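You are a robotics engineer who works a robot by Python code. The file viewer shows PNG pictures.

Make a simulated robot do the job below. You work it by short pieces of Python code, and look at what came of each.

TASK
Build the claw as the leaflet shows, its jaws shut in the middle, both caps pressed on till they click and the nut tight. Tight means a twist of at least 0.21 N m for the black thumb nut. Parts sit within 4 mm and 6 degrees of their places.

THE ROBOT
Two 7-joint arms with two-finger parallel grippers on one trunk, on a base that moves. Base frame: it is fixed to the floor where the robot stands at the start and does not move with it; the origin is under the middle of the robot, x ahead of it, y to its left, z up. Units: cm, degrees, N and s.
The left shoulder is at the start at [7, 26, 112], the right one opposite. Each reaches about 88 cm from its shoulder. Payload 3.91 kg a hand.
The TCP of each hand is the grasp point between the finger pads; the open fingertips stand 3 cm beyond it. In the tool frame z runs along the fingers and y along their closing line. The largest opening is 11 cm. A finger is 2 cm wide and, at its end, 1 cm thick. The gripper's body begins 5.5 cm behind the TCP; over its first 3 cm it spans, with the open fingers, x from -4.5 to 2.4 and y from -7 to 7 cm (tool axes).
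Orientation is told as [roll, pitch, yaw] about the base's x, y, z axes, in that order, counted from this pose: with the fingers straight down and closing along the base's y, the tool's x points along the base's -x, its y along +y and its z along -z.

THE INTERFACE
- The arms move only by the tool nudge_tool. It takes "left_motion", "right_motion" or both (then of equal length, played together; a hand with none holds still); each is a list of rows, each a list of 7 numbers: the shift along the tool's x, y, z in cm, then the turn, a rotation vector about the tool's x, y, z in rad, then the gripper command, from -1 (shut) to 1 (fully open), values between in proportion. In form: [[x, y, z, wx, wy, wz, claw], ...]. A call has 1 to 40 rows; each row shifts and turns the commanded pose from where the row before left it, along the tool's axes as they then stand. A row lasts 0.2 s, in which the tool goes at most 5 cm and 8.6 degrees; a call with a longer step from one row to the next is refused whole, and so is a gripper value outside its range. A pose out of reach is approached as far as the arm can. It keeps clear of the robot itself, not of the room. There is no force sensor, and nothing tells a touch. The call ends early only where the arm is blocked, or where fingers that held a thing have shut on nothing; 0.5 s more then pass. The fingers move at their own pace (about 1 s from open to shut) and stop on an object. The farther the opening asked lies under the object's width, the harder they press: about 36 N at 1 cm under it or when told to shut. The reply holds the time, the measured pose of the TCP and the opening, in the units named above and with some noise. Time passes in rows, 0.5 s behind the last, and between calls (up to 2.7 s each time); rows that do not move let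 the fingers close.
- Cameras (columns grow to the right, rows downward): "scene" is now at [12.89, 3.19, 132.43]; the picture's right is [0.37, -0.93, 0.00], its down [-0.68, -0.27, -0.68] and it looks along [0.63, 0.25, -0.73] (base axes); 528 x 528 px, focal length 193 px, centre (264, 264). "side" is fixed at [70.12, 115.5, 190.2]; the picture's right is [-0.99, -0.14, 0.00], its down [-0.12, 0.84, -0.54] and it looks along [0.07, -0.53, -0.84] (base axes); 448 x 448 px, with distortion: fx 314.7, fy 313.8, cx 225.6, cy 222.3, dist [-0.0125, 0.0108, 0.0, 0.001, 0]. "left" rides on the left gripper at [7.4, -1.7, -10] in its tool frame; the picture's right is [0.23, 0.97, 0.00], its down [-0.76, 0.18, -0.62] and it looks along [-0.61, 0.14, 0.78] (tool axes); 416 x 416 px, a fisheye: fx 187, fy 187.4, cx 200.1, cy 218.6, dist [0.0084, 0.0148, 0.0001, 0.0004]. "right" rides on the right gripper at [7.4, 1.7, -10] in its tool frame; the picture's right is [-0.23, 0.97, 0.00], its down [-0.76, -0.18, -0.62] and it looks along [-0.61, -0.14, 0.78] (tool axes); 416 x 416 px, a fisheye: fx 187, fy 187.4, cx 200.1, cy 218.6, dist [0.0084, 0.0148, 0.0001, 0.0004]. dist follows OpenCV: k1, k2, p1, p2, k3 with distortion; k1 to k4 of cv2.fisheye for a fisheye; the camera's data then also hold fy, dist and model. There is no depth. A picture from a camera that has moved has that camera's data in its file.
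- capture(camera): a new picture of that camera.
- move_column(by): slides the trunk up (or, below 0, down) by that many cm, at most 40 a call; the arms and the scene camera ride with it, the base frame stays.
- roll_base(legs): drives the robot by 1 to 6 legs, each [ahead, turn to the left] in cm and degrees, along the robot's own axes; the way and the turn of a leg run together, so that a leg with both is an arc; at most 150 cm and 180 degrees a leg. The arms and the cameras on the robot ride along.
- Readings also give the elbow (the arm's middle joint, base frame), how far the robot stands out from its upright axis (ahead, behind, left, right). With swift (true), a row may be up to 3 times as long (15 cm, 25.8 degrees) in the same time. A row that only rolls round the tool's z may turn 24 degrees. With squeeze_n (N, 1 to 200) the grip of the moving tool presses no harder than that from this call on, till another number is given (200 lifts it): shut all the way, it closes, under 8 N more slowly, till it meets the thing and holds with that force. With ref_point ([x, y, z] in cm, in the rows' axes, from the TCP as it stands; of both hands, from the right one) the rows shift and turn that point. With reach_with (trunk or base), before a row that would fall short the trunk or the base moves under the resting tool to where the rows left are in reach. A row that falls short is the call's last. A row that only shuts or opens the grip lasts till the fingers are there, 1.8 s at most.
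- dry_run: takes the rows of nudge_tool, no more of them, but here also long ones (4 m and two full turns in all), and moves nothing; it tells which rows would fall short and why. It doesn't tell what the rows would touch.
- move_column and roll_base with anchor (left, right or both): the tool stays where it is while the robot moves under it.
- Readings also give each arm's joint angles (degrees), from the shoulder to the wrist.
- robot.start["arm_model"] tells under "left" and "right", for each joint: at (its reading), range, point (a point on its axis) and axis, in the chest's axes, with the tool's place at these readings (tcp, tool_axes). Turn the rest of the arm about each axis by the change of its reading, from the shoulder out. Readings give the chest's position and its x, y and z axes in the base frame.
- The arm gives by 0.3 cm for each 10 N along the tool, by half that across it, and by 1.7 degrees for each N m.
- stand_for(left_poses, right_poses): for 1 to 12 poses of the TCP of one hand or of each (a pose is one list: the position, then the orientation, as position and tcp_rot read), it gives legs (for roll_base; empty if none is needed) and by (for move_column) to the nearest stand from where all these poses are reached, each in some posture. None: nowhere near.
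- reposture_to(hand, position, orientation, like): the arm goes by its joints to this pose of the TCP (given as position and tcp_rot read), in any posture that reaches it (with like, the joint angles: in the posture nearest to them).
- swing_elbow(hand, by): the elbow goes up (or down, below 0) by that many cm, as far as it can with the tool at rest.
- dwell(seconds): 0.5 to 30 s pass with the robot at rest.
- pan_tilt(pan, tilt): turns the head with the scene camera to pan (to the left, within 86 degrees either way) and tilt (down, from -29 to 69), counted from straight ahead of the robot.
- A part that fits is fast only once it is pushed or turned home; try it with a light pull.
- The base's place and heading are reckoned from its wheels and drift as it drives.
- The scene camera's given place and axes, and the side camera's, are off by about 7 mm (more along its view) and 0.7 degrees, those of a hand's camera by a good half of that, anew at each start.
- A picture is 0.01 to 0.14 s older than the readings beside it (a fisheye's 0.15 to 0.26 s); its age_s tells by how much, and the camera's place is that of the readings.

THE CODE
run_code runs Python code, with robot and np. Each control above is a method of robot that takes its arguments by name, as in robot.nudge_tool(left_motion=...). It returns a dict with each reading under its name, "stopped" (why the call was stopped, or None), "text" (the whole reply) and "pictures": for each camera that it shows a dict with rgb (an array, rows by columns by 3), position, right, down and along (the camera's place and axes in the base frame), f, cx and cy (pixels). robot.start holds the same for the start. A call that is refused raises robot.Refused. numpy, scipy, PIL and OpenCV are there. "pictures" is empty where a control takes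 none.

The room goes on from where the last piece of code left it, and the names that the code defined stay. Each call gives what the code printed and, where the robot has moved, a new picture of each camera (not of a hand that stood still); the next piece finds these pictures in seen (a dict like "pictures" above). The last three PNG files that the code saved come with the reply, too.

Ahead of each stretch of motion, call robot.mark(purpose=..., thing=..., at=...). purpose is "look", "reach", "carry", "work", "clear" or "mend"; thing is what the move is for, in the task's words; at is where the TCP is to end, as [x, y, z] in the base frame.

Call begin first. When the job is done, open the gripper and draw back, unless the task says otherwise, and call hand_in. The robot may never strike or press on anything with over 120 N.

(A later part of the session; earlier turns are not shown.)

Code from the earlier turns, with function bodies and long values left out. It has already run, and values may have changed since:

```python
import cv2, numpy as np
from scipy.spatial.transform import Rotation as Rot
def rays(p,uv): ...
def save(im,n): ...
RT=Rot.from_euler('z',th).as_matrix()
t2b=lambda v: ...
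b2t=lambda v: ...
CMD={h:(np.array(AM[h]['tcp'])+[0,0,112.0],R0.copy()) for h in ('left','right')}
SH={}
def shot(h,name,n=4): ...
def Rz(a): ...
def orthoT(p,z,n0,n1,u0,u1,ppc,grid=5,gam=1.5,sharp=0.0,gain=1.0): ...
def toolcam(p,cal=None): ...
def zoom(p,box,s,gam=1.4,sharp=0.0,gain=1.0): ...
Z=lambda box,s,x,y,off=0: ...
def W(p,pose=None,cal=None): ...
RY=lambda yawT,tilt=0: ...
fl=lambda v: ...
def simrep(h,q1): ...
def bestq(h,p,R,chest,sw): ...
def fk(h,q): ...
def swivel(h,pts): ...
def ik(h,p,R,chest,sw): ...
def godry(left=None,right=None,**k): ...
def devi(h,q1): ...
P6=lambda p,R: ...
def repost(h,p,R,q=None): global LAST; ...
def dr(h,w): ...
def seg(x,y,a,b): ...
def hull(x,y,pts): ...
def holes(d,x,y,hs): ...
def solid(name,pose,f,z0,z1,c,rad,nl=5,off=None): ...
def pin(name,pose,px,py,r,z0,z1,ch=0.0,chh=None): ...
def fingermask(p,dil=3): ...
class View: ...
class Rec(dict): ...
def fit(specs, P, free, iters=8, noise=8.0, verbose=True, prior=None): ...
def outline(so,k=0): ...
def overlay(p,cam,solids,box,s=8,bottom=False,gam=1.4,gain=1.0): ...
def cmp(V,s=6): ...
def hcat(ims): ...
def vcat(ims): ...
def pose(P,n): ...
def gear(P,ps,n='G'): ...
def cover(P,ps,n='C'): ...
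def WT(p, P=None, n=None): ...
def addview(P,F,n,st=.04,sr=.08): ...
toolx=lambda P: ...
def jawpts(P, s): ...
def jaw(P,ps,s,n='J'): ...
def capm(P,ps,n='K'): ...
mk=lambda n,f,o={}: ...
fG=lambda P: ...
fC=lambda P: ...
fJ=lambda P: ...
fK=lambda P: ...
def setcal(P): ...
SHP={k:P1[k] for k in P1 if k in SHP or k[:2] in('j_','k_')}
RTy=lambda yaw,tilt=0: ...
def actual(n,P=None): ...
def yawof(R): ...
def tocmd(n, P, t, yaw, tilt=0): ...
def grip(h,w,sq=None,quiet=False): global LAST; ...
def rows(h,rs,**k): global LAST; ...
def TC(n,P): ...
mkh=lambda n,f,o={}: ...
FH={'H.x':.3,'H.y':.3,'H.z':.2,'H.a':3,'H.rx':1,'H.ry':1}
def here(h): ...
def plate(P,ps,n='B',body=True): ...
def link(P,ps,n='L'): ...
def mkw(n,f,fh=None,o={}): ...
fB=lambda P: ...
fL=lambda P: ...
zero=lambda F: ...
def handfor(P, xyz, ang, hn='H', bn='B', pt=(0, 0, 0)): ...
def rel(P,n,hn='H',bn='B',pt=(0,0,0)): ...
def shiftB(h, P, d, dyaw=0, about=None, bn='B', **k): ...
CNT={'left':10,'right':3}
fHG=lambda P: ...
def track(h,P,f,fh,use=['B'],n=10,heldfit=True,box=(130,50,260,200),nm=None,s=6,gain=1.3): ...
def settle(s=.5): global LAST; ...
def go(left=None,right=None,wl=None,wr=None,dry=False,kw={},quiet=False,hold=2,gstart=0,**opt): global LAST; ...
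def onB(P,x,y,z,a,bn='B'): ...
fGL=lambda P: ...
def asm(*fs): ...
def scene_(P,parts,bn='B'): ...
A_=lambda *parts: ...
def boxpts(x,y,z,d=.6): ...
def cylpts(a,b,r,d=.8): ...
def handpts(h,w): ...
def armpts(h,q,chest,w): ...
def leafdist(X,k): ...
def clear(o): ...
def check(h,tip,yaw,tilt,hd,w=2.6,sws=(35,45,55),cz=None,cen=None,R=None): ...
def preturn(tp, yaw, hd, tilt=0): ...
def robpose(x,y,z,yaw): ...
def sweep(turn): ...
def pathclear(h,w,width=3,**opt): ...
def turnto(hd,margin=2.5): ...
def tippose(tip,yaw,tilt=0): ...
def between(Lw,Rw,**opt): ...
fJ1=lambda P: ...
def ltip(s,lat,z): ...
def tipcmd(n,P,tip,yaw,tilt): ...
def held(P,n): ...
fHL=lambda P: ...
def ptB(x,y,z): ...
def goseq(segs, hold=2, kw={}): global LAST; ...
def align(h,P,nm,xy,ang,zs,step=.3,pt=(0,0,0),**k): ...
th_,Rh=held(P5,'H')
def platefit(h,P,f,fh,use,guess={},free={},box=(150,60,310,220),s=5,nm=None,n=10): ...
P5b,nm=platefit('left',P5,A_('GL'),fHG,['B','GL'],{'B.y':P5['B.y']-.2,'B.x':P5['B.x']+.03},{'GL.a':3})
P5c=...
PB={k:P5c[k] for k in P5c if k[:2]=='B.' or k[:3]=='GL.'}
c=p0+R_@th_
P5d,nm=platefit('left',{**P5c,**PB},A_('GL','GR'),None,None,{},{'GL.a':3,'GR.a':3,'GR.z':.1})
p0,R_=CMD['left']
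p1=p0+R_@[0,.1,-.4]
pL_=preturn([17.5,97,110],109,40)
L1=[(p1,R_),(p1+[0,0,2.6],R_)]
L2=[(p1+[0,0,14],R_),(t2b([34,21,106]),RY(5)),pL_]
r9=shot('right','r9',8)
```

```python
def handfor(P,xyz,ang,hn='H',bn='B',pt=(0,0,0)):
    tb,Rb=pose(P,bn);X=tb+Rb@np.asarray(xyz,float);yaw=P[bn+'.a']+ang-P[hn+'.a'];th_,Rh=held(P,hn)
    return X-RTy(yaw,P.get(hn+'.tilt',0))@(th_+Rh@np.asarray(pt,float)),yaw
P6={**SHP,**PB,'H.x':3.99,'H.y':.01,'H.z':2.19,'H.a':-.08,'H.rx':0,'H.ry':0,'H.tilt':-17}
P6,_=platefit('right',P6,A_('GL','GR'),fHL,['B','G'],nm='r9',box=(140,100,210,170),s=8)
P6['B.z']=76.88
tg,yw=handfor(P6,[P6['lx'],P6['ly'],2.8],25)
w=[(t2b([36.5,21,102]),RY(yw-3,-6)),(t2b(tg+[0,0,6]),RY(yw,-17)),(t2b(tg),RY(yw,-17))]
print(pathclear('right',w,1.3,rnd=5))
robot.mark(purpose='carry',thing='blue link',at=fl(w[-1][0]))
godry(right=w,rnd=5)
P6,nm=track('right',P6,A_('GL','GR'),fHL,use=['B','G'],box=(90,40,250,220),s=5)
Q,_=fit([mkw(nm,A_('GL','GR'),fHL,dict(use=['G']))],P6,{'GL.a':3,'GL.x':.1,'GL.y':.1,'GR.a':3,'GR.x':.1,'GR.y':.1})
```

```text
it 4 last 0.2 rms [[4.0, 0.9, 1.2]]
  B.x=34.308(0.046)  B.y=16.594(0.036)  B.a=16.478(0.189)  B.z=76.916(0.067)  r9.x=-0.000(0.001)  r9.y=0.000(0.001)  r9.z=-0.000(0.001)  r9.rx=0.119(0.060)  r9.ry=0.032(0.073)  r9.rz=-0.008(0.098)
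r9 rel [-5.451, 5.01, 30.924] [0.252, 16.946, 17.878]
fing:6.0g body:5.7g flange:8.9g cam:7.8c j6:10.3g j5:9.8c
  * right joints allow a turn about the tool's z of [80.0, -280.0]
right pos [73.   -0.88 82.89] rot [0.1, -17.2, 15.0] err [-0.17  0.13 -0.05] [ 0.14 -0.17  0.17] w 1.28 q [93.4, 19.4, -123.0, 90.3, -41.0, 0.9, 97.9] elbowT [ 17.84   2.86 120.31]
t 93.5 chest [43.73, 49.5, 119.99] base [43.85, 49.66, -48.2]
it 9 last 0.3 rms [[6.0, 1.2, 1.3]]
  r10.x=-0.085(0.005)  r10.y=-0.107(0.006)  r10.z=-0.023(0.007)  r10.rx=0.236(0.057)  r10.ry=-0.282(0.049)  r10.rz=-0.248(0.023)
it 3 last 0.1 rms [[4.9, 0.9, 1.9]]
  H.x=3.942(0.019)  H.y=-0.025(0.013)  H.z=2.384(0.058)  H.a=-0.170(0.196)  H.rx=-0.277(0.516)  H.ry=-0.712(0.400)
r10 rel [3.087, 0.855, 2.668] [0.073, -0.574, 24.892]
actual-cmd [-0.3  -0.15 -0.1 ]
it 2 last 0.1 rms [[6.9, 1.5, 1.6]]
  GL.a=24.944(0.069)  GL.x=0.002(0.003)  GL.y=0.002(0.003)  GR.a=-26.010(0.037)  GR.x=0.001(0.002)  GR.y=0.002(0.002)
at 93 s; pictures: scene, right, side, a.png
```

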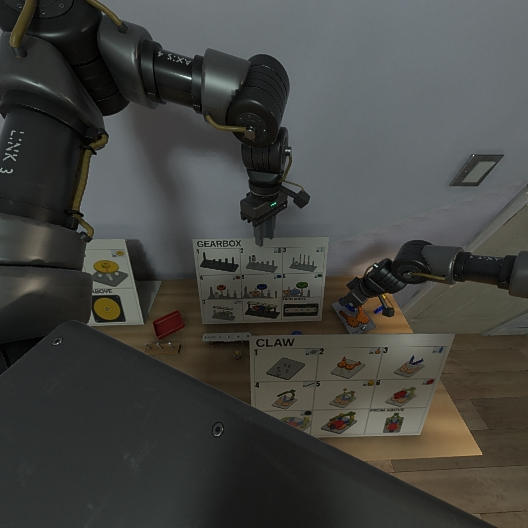

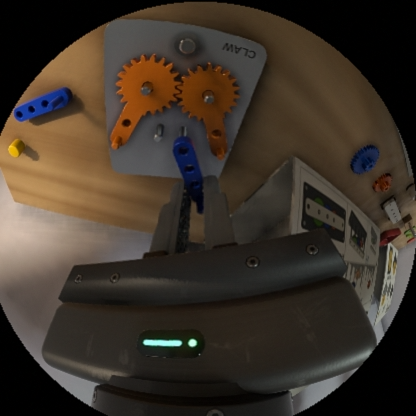

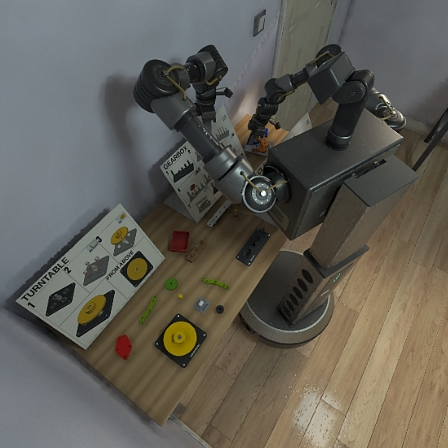

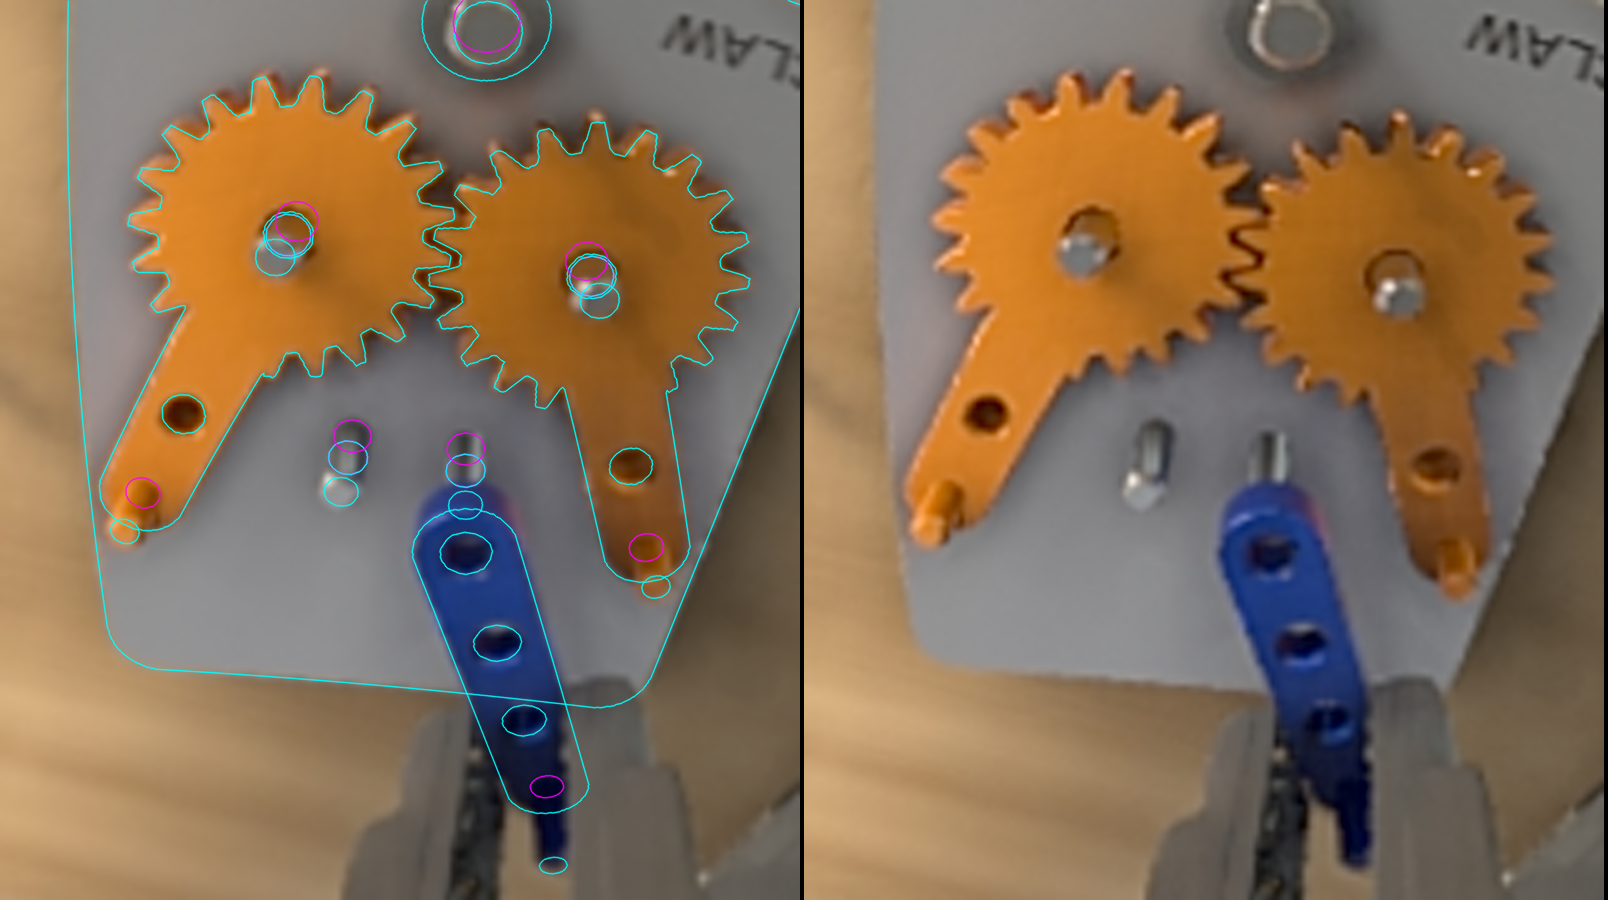

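```python
P6.update({'H.x':3.98,'H.z':2.22,'H.y':.003})
align('right',P6,nm,(P6['lx']-.01,P6['ly']),25.0,[2.1,1.05])
P6,nm=track('right',P6,A_('GL','GR'),fHL,use=['B','G'],box=(90,40,250,220),s=5)
```

```text
shift [[0.273, 0.034, -0.543], [0.273, 0.034, -1.593]] yaw 0.11
  * right joints allow a turn about the tool's z of [90.0, -280.0]
right pos [73.39 -0.96 81.43] rot [0.0, -17.0, 15.2] err [-0.06  0.06  0.08] [-0.    0.    0.23] w 1.28 q [91.7, 18.4, -123.1, 87.9, -40.4, 0.8, 96.7] elbowT [ 17.96   3.27 119.24]
t 95.3 chest [43.75, 49.52, 119.99] base [43.85, 49.66, -48.2]
it 9 last 0.2 rms [[6.5, 1.3, 1.5]]
  r11.x=-0.149(0.004)  r11.y=-0.079(0.004)  r11.z=0.069(0.006)  r11.rx=0.206(0.049)  r11.ry=-0.359(0.046)  r11.rz=-0.326(0.020)
it 8 last 0.2 rms [[6.0, 0.9, 1.7]]
  H.x=3.976(0.030)  H.y=-0.124(0.021)  H.z=2.170(0.088)  H.a=1.121(0.272)  H.rx=-1.268(0.634)  H.ry=1.527(0.513)
r11 rel [3.577, 0.956, 1.311] [-0.09, -0.521, 24.915]
actual-cmd [-0.13 -0.03  0.16]
at 95 s; pictures: scene, right, side, a.png
```

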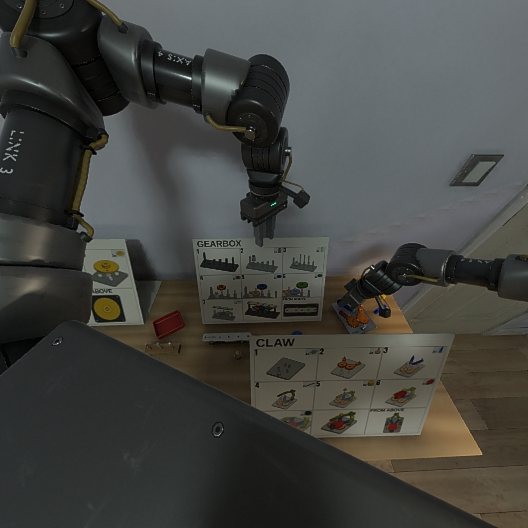

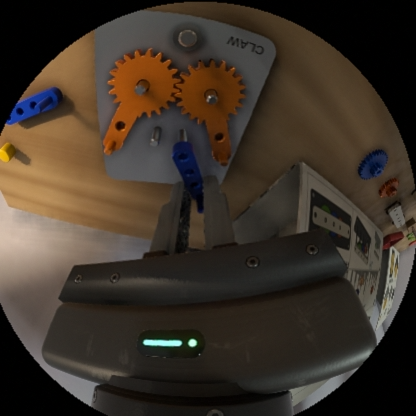

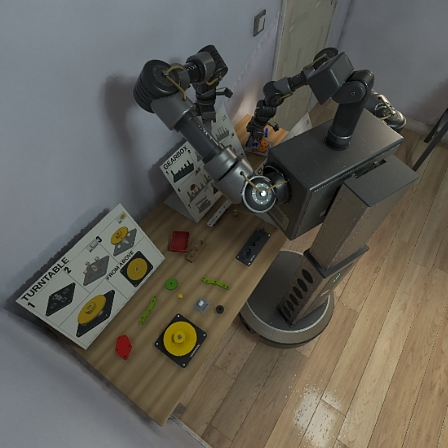

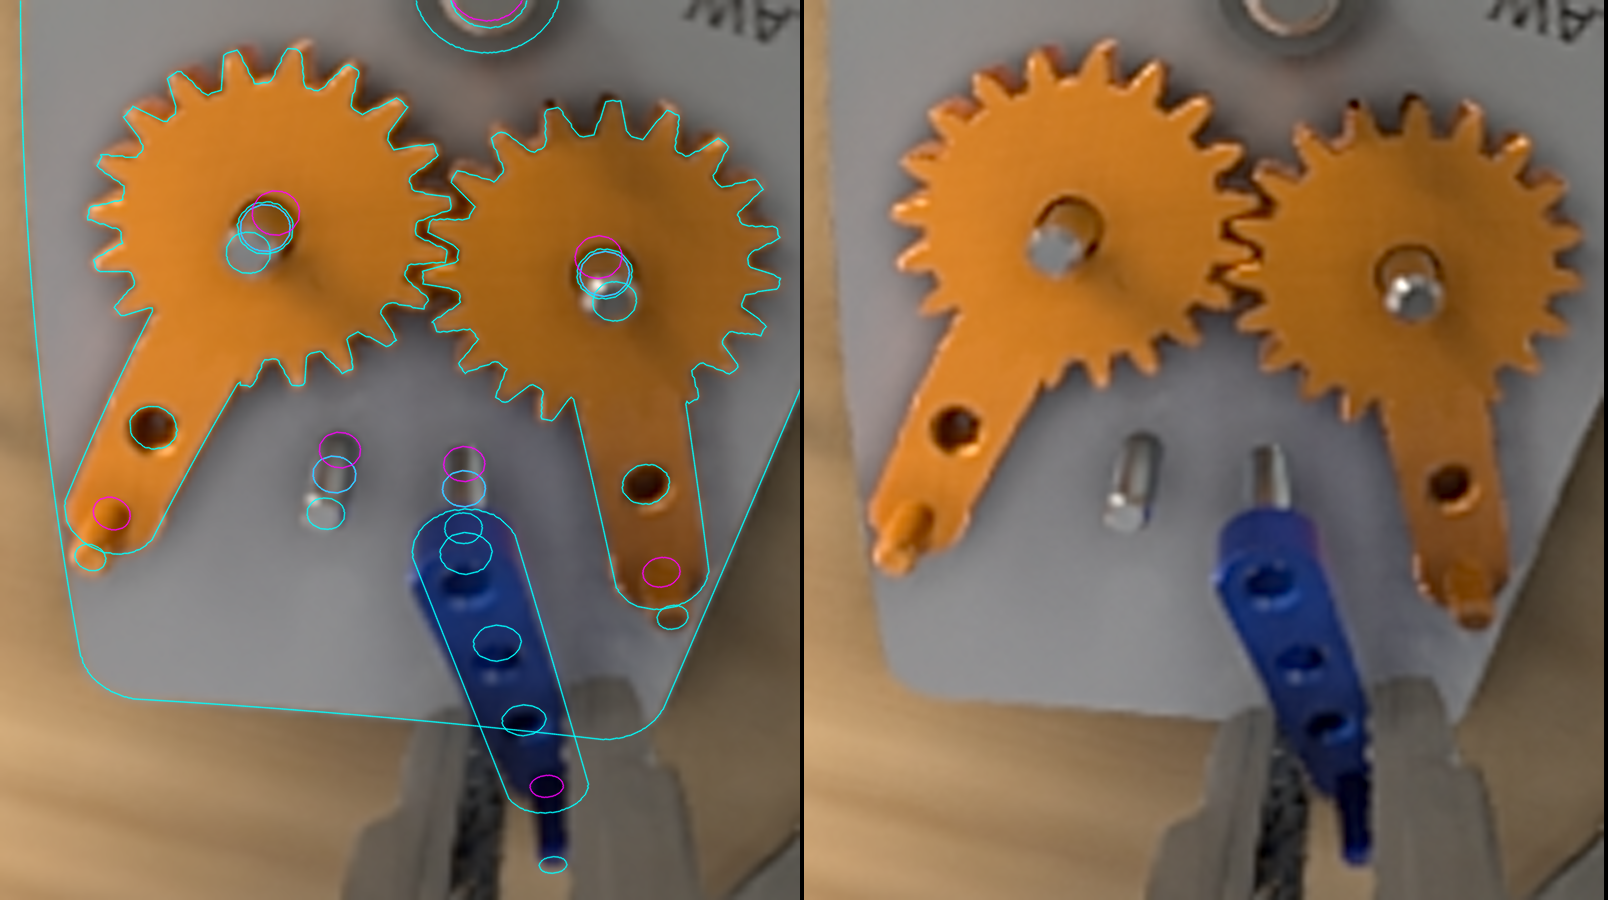

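```python
def pitched(P,deg,c=(0.3,0,2.75)):
    th_,Rh=held(P,'H');c=np.array(c);Q=dict(P);Q['H.tilt']=P.get('H.tilt',0)+deg;_,R2=held(Q,'H');t2=c+R2@Rh.T@(th_-c)
    Q.update({'H.x':t2[0],'H.y':t2[1],'H.z':t2[2]});return Q
ims=[]
for deg in (-7,-11):
    Q=pitched(P6,deg);print({k:round(Q[k],3) for k in Q if k[:2]=='H.'})
    s_=mkw('r11',A_('GL','GR'),fHL,dict(use=['H'],dil=1))
    Q,V=fit([s_],Q,{**FH,'H.ry':4,'H.a':.3,'H.rx':.3,'H.y':.02},iters=25);print(rel(Q,'r11'))
    ims.append(overlay(SH['r11'],*s_[1](Q),(155,120,225,225),9,bottom=True,gain=1.5))
ims.append(zoom(SH['r11'],(155,120,225,225),9,gain=1.5))
save(hcat(ims),'a.png')
save(hcat([zoom(SH[n],(160,130,220,220),9,gain=1.8,sharp=.5) for n in('r8','r10','r11')]),'b.png')
```

```text
{'H.x': np.float64(3.888), 'H.y': np.float64(0.003), 'H.z': np.float64(1.775), 'H.a': -0.08, 'H.rx': 0, 'H.ry': 0, 'H.tilt': -24}
it 5 last 0.3 rms [[3.4, 0.8, 1.5]]
  H.x=3.813(0.017)  H.y=-0.031(0.012)  H.z=1.832(0.055)  H.a=-0.028(0.148)  H.rx=0.043(0.263)  H.ry=1.503(0.355)
(array([3.63, 0.94, 1.73]), array([-0.05,  7.98, 24.95]))
{'H.x': np.float64(3.811), 'H.y': np.float64(0.003), 'H.z': np.float64(1.528), 'H.a': -0.08, 'H.rx': 0, 'H.ry': 0, 'H.tilt': -28}
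it 4 last 0.2 rms [[3.4, 0.8, 1.5]]
  H.x=3.824(0.016)  H.y=-0.020(0.011)  H.z=1.771(0.051)  H.a=-0.081(0.149)  H.rx=0.040(0.261)  H.ry=-2.004(0.323)
(array([3.6 , 0.94, 1.79]), array([-0.07,  8.47, 24.9 ]))
at 95 s; pictures: a.png, b.png
```

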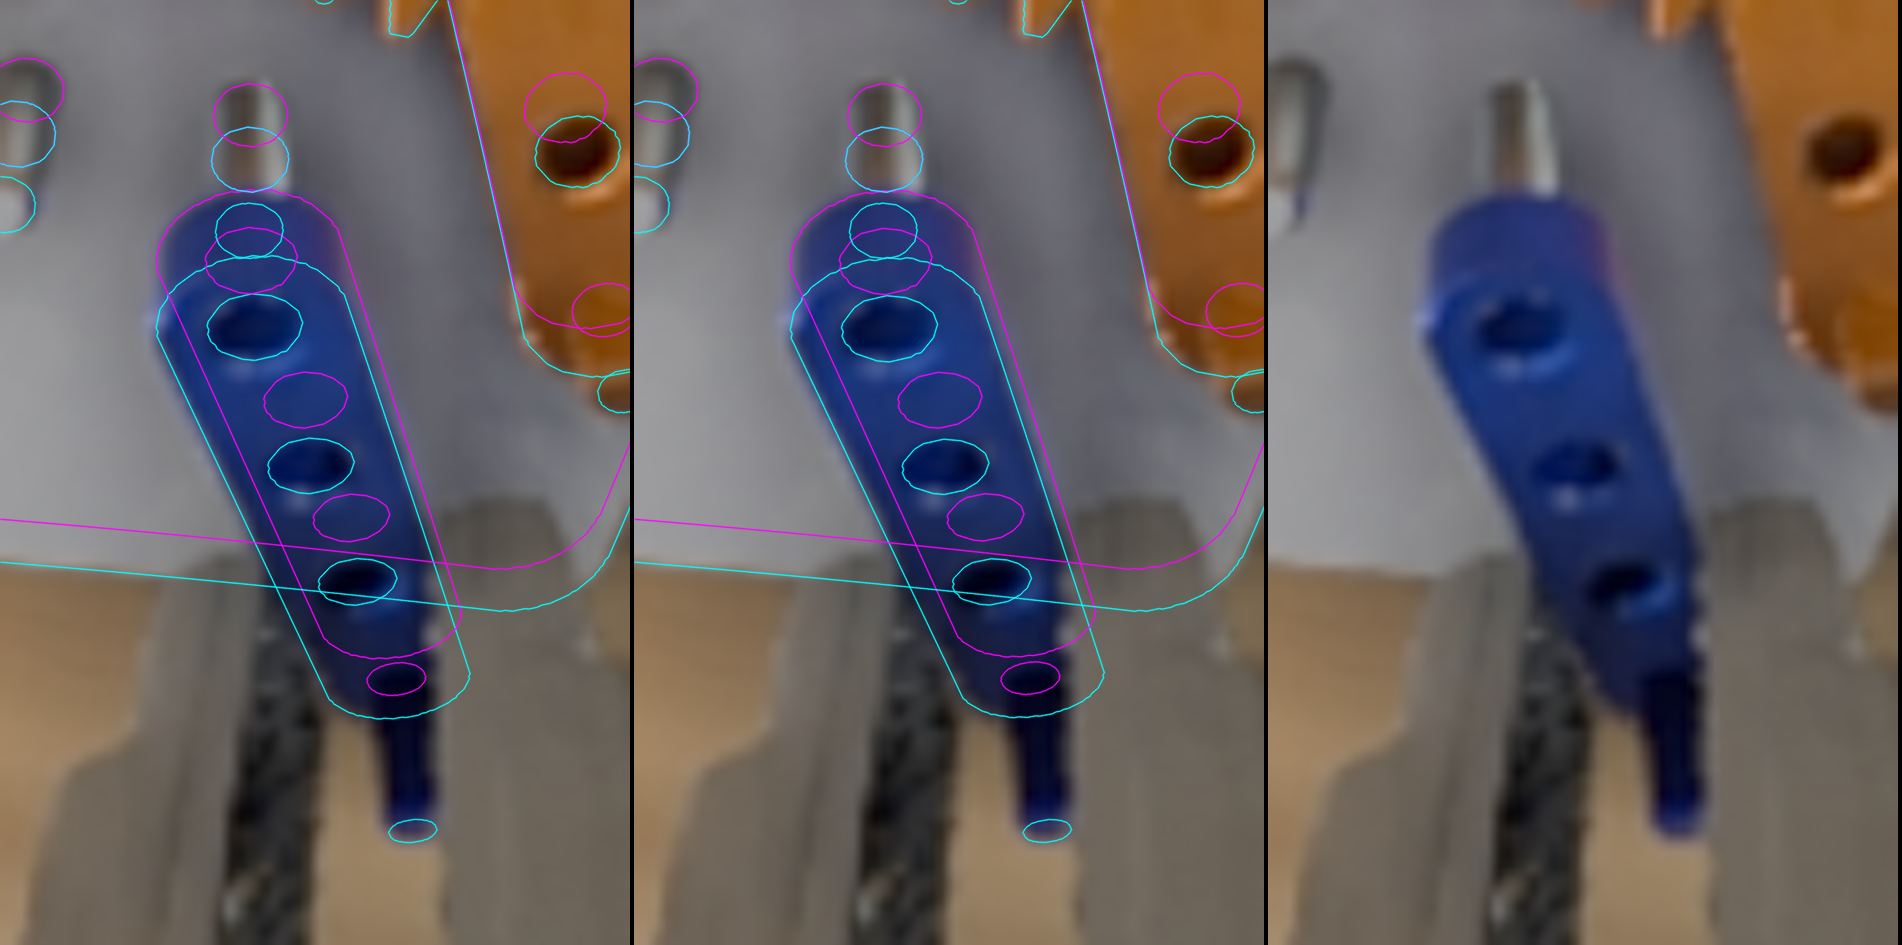

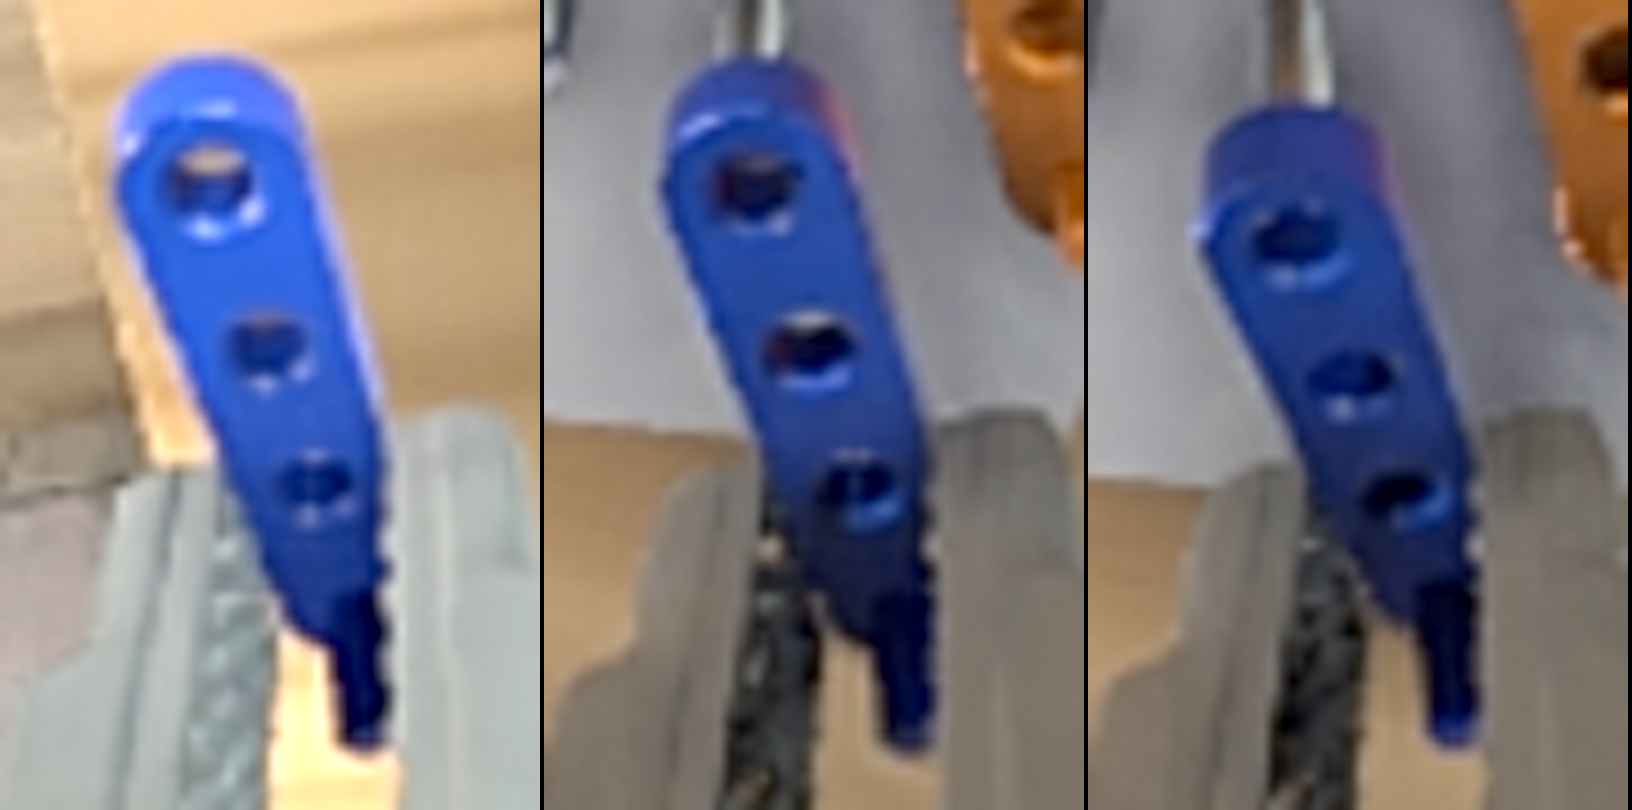

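```python
c_=toolcam(SH['leaf1'])
for uv in ((275,300),(335,300),(380,165),(1060,462),(995,440)):
    d=rays(c_,Z((125,155),9,*uv))[0];print(c_['position']+d*(.93-c_['position'][0])/d[0])
P6.update({'H.x':3.815,'H.y':-.02,'H.z':1.825,'H.tilt':-25.6,'H.a':-.05})
def align(h,P,nm,xy,ang,zs,step=.3,pt=(0,0,0),level=False,**k):
    r_,e_=rel(P,nm,pt=pt);th_,Rh=held(P,'H');about=th_+Rh@np.asarray(pt,float);Rb=RT@Rz(P['B.a'])
    Q=Rb@Rz(ang)@Rot.from_euler('xyz',e_ if level else [0,0,e_[2]],degrees=True).as_matrix().T@Rb.T
    p0,R_=CMD[h];c=p0+R_@about
    d=[[xy[0]-r_[0],xy[1]-r_[1],z-r_[2]] for z in zs];print('shift',np.round(d,3).tolist(),'turn',np.degrees(Rot.from_matrix(Q).as_rotvec()))
    w=[(c+Q@(p0-c)+Rb@x,Q@R_) for x in np.array(d)]
    if k.pop('plan',False): return w
    k.setdefault('rnd',.05)
    return godry(**{h:w},step=step,**k)
w=[(CMD['right'][0]+[0,0,.6],CMD['right'][1])]+align('right',P6,'r11',(P6['lx'],P6['ly']),25,[2.7,2.15],level=True,plan=True)
print(pathclear('right',w,1.3));check('right',b2t(w[-1][0]+3*w[-1][1][:,2])-[0,0,2],41.5,-25.6,-21.8,1.3,(45,55))
robot.mark(purpose='mend',thing='blue link',at=fl(w[-1][0]))
godry(right=w,step=.45,astep=3,rnd=.1)
P6,nm=track('right',P6,A_('GL','GR'),fHL,use=['B','G'],box=(90,30,250,220),s=5)
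```

```text
[ 0.93 -2.92  0.03]
[ 0.93 -2.52  0.18]
[ 0.93 -2.54  2.44]
[0.93 2.91 0.02]
[0.93 2.4  0.13]
shift [[-0.231, -0.061, 0.963], [-0.231, -0.061, 0.413]] turn [ 2.15 -7.79  0.06]
fing:6.2g body:4.9g flange:8.3g cam:10.4t j6:8.0c j5:6.5c
   sw 45 mg 10 [  95   19 -137   92  -19   -1   99] fing:6.6g body:6.0g flange:10.0g cam:8.3t j6:9.9c j5:5.6c fore:5.4c elb:13.6c up:14.0c
   sw 55 mg 22 [  89   24 -125   92  -29   -3   93] fing:6.6g body:6.0g flange:10.0g cam:8.3t j6:9.8c j5:5.8c fore:4.8c elb:12.1c up:12.7c
  * right joints allow a turn about the tool's z of [90.0, -270.0]
right pos [72.6  -1.12 82.09] rot [0.0, -25.2, 15.0] err [-0.19  0.03 -0.08] [-0.03 -0.13 -0.03] w 1.28 q [90.1, 25.1, -121.2, 93.2, -33.8, -3.2, 93.0] elbowT [ 15.38   0.05 118.35]
t 97.2 chest [43.73, 49.48, 119.99] base [43.85, 49.66, -48.2]
it 8 last 0.2 rms [[7.7, 1.2, 1.4]]
  r12.x=-0.047(0.004)  r12.y=-0.045(0.004)  r12.z=0.021(0.005)  r12.rx=0.140(0.042)  r12.ry=-0.136(0.044)  r12.rz=-0.264(0.020)
it 4 last 0.1 rms [[3.7, 1.0, 1.8]]
  H.x=3.755(0.017)  H.y=-0.075(0.013)  H.z=2.010(0.056)  H.a=0.454(0.217)  H.rx=0.167(0.529)  H.ry=-0.749(0.388)
r12 rel [3.319, 0.917, 1.929] [0.065, 0.191, 24.934]
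actual-cmd [-0.19 -0.02 -0.08]
at 97 s; pictures: scene, right, side, a.png
```

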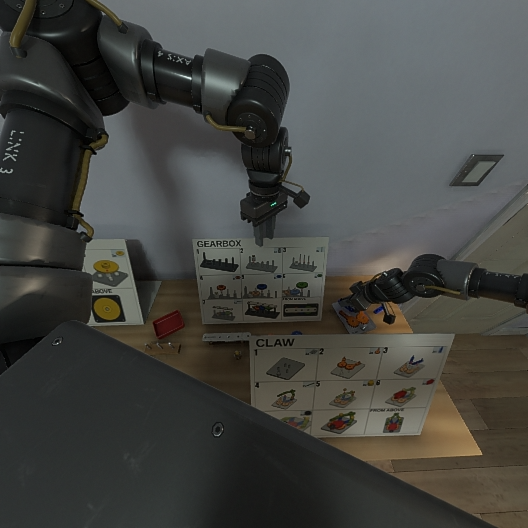

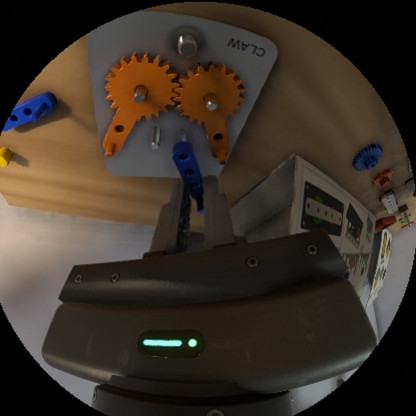

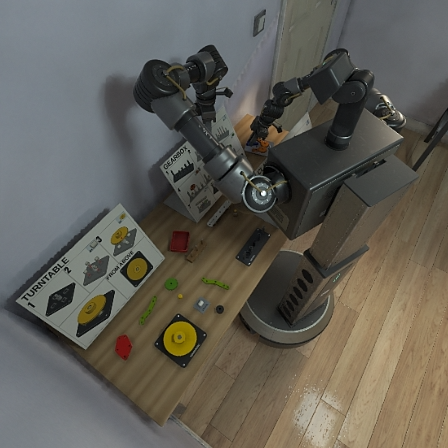

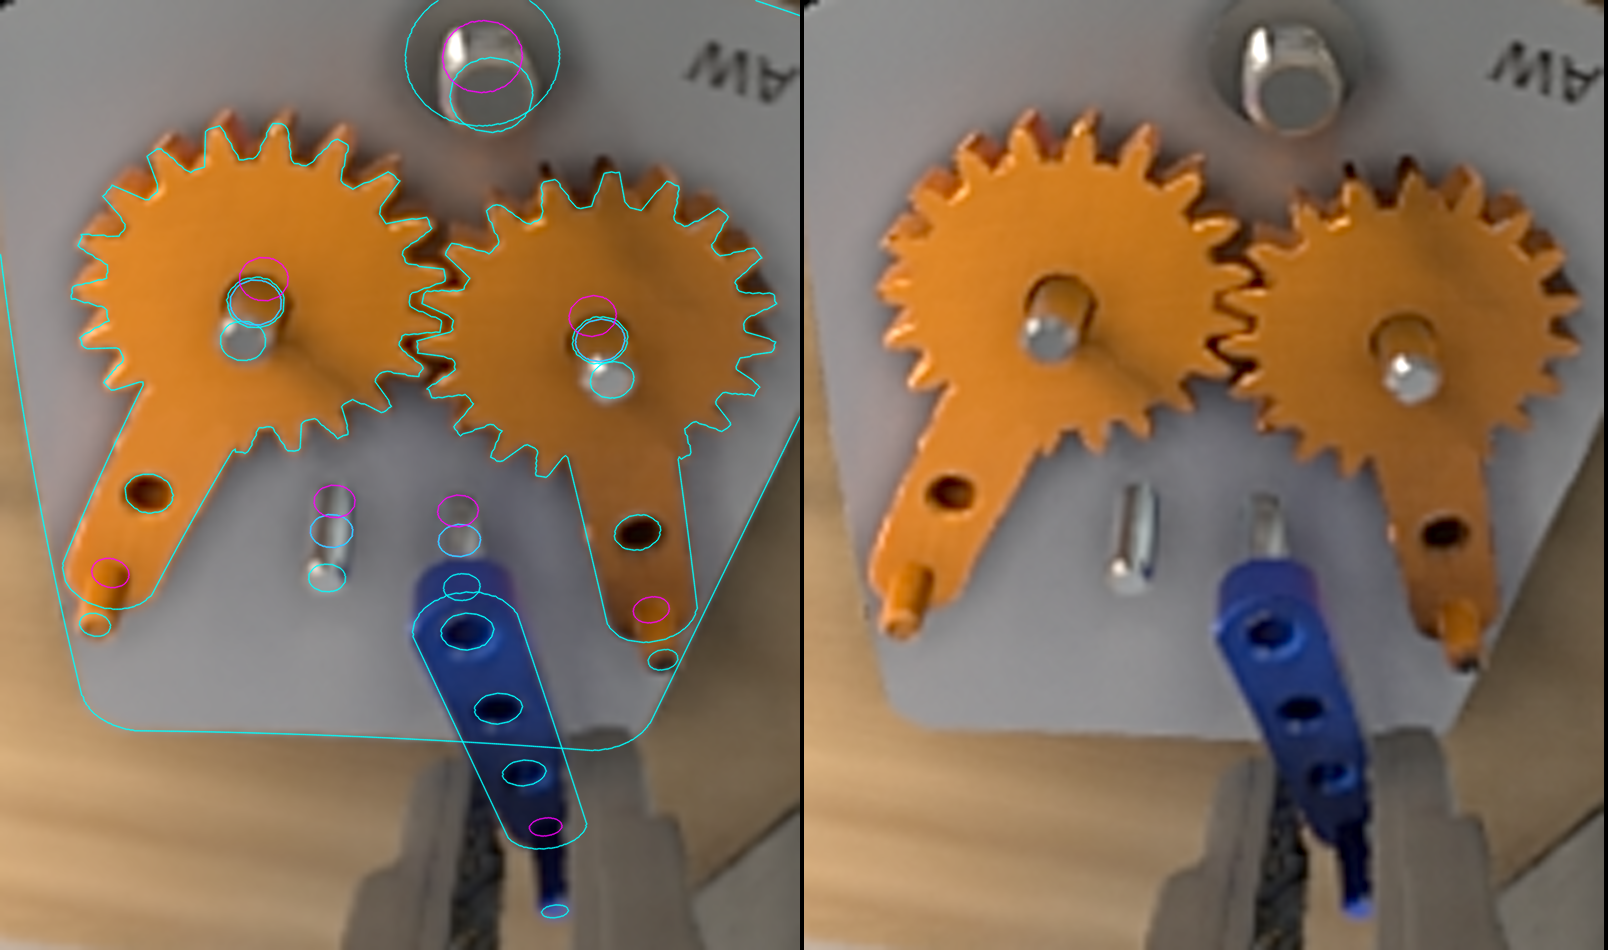

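```python
P6.update({'H.x':3.79,'H.y':-.025,'H.z':1.90})
robot.mark(purpose='carry',thing='blue link',at=fl(CMD['right'][0]-[0,0,1.8]))
align('right',P6,nm,(P6['lx']-.02,P6['ly']),25.0,[1.8,1.42],step=.2)
P6,nm=track('right',P6,A_('GL','GR'),fHL,use=['B','G'],box=(90,30,250,220),s=5)
save(hcat([zoom(SH[n],(160,130,220,220),9,gain=1.8,sharp=.5) for n in('r11','r12',nm)]),'b.png')
```

```text
shift [[-0.0, -0.045, -0.072], [-0.0, -0.045, -0.452]] turn [0.   0.   0.07]
  * right joints allow a turn about the tool's z of [90.0, -270.0]
right pos [72.75 -1.07 81.74] rot [0.1, -25.2, 15.0] err [-0.03  0.12  0.02] [ 0.06 -0.11 -0.06] w 1.28 q [90.3, 24.6, -122.6, 92.7, -32.3, -2.8, 93.3] elbowT [ 15.78   0.08 118.38]
t 98.7 chest [43.76, 49.49, 119.97] base [43.85, 49.66, -48.2]
it 8 last 0.2 rms [[8.1, 1.3, 1.4]]
  r13.x=-0.110(0.004)  r13.y=-0.097(0.004)  r13.z=0.075(0.005)  r13.rx=0.166(0.043)  r13.ry=-0.232(0.042)  r13.rz=-0.297(0.020)
it 2 last 0.2 rms [[4.6, 0.9, 1.7]]
  H.x=3.754(0.022)  H.y=-0.074(0.016)  H.z=2.011(0.068)  H.a=0.401(0.242)  H.rx=0.015(0.550)  H.ry=-0.615(0.475)
r13 rel [3.428, 0.897, 1.552] [0.016, 0.117, 24.898]
actual-cmd [-0.14 -0.    0.06]
at 99 s; pictures: scene, right, side, a.png, b.png
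```

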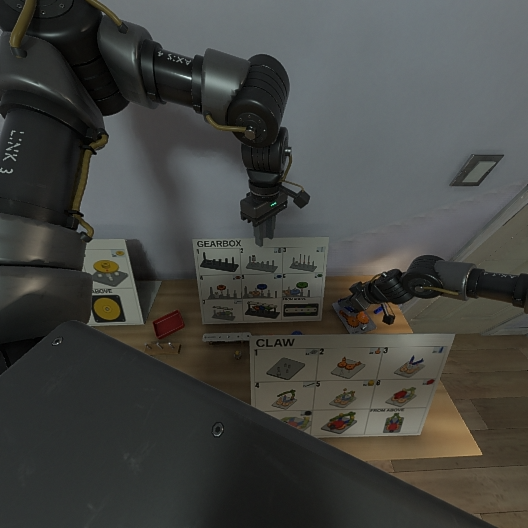

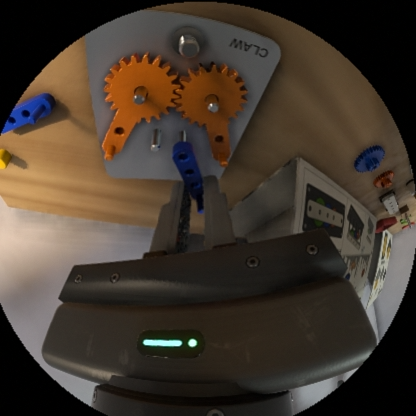

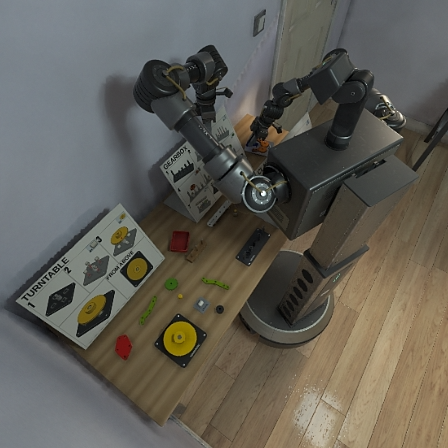

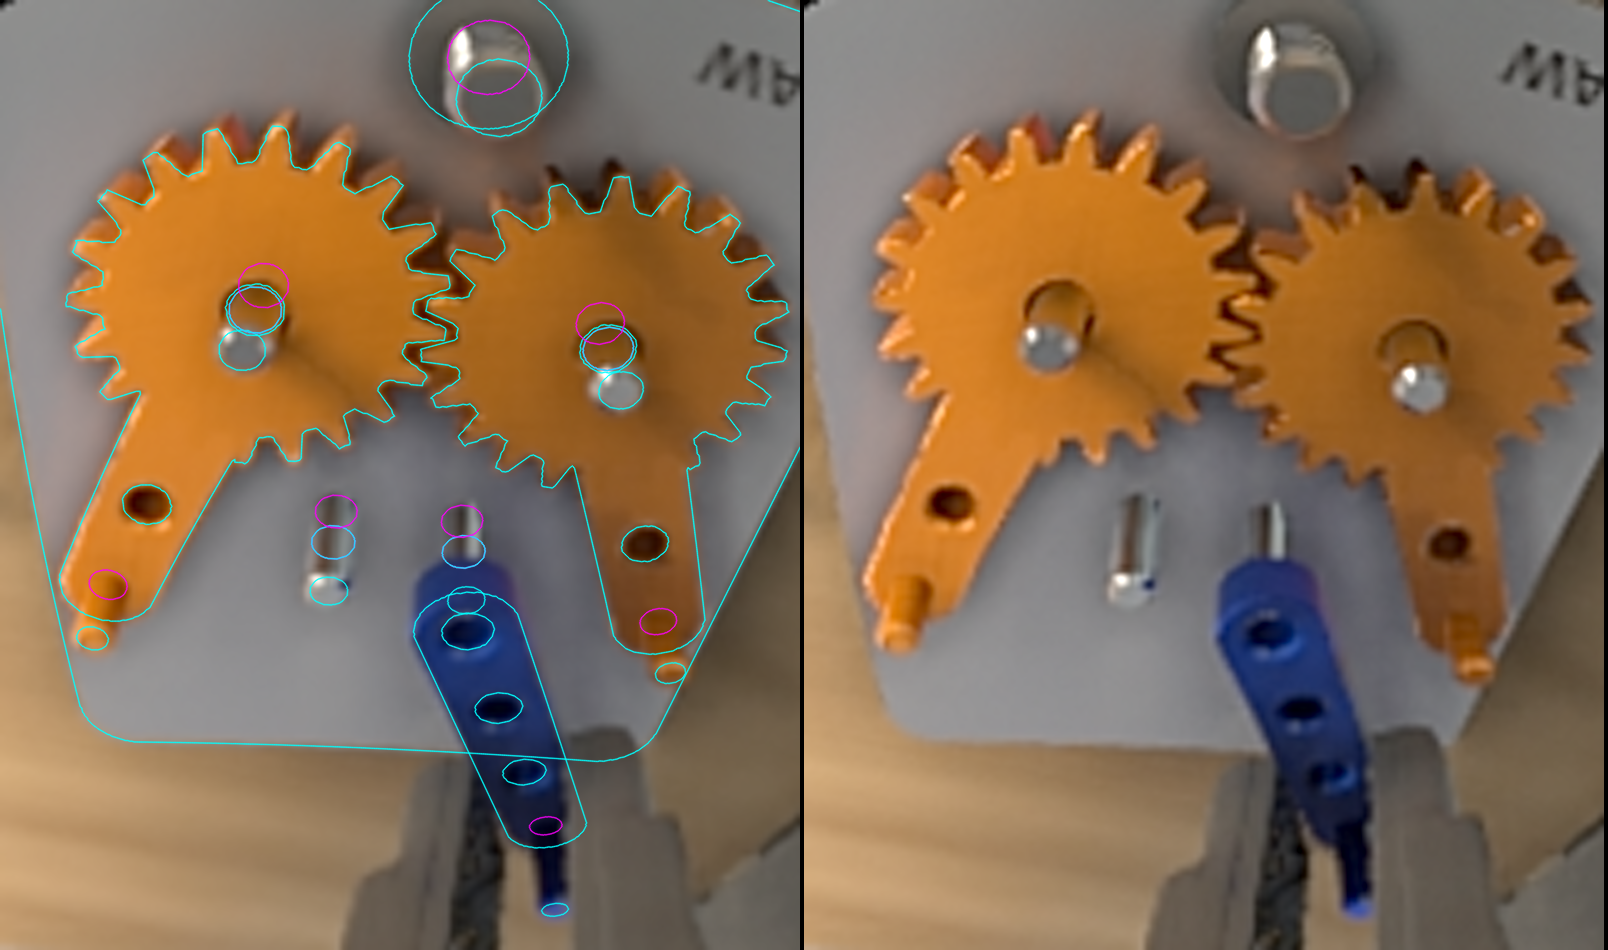

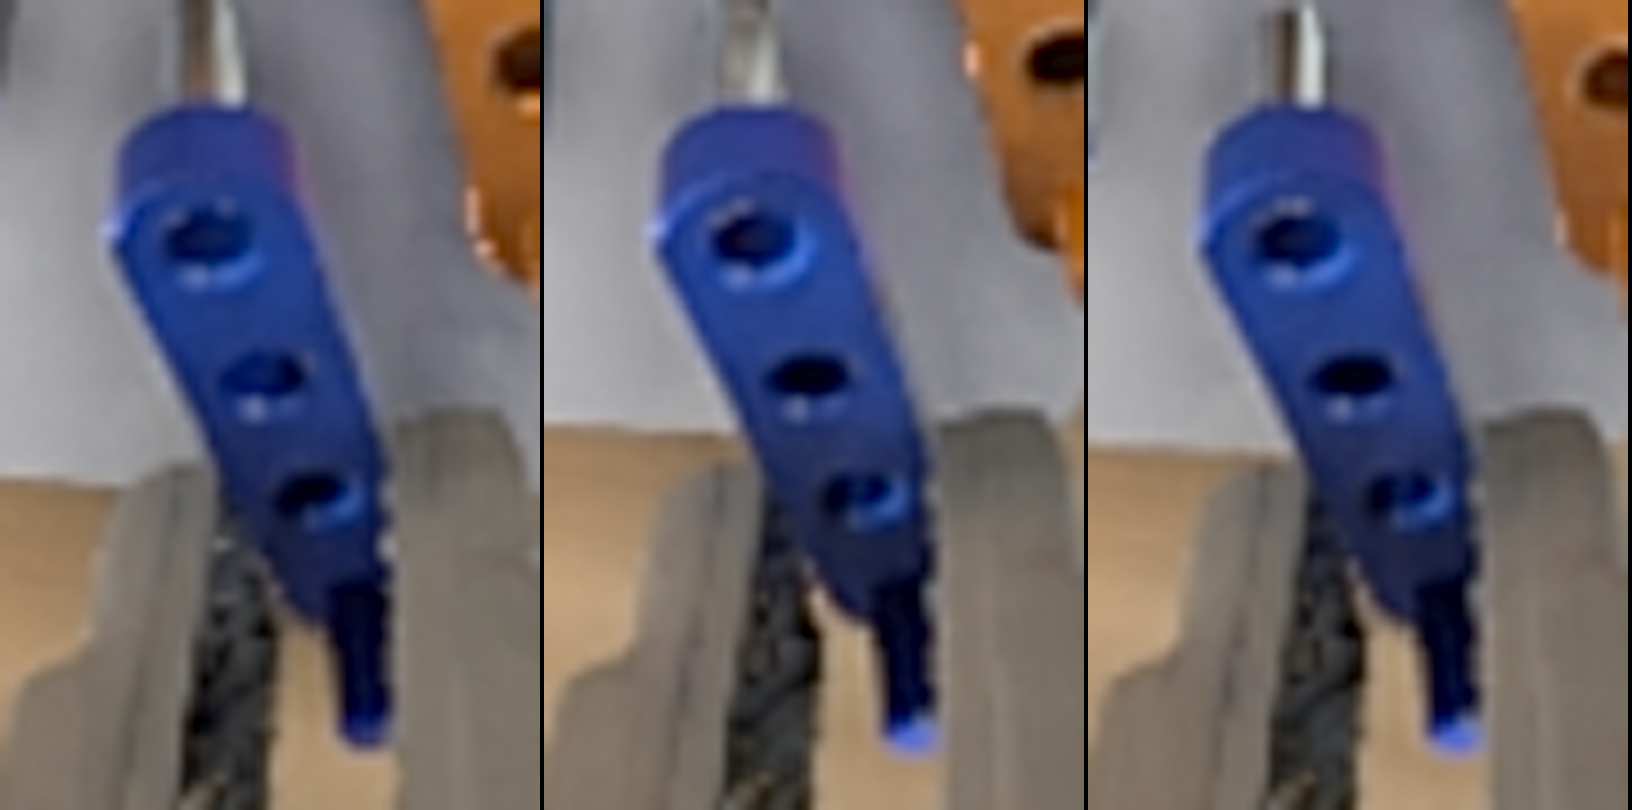

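```python
align('right',P6,nm,(P6['lx']-.01,P6['ly']),25.0,[1.45,.9],step=.2)
P6,nm=track('right',P6,A_('GL','GR'),fHL,use=['B','G'],box=(90,30,250,220),s=5)
save(hcat([zoom(SH[n],(160,130,220,220),9,gain=1.8,sharp=.5) for n in('r12','r13',nm)]),'a.png')
```

```text
shift [[-0.047, -0.006, -0.102], [-0.047, -0.006, -0.652]] turn [0.  0.  0.1]
  * right joints allow a turn about the tool's z of [90.0, -270.0]
right pos [72.78 -1.2  80.95] rot [0.1, -25.1, 15.5] err [ 0.05 -0.02 -0.12] [ 0.03 -0.01  0.34] w 1.28 q [89.5, 24.3, -122.8, 91.8, -32.0, -2.6, 92.3] elbowT [ 15.56   0.25 117.9 ]
t 100.1 chest [43.75, 49.49, 119.98] base [43.85, 49.66, -48.2]
it 13 last 0.2 rms [[8.1, 1.5, 1.7]]
  r14.x=-0.126(0.003)  r14.y=-0.005(0.003)  r14.z=0.051(0.005)  r14.rx=0.257(0.037)  r14.ry=-0.218(0.041)  r14.rz=-0.779(0.018)
it 4 last 0.3 rms [[6.9, 0.8, 1.6]]
  H.x=3.786(0.023)  H.y=-0.029(0.016)  H.z=1.817(0.064)  H.a=-0.189(0.208)  H.rx=-0.301(0.569)  H.ry=0.943(0.400)
r14 rel [3.428, 0.906, 0.8] [0.156, 0.161, 24.891]
actual-cmd [-0.09  0.02 -0.04]
at 100 s; pictures: scene, right, side, a.png
```

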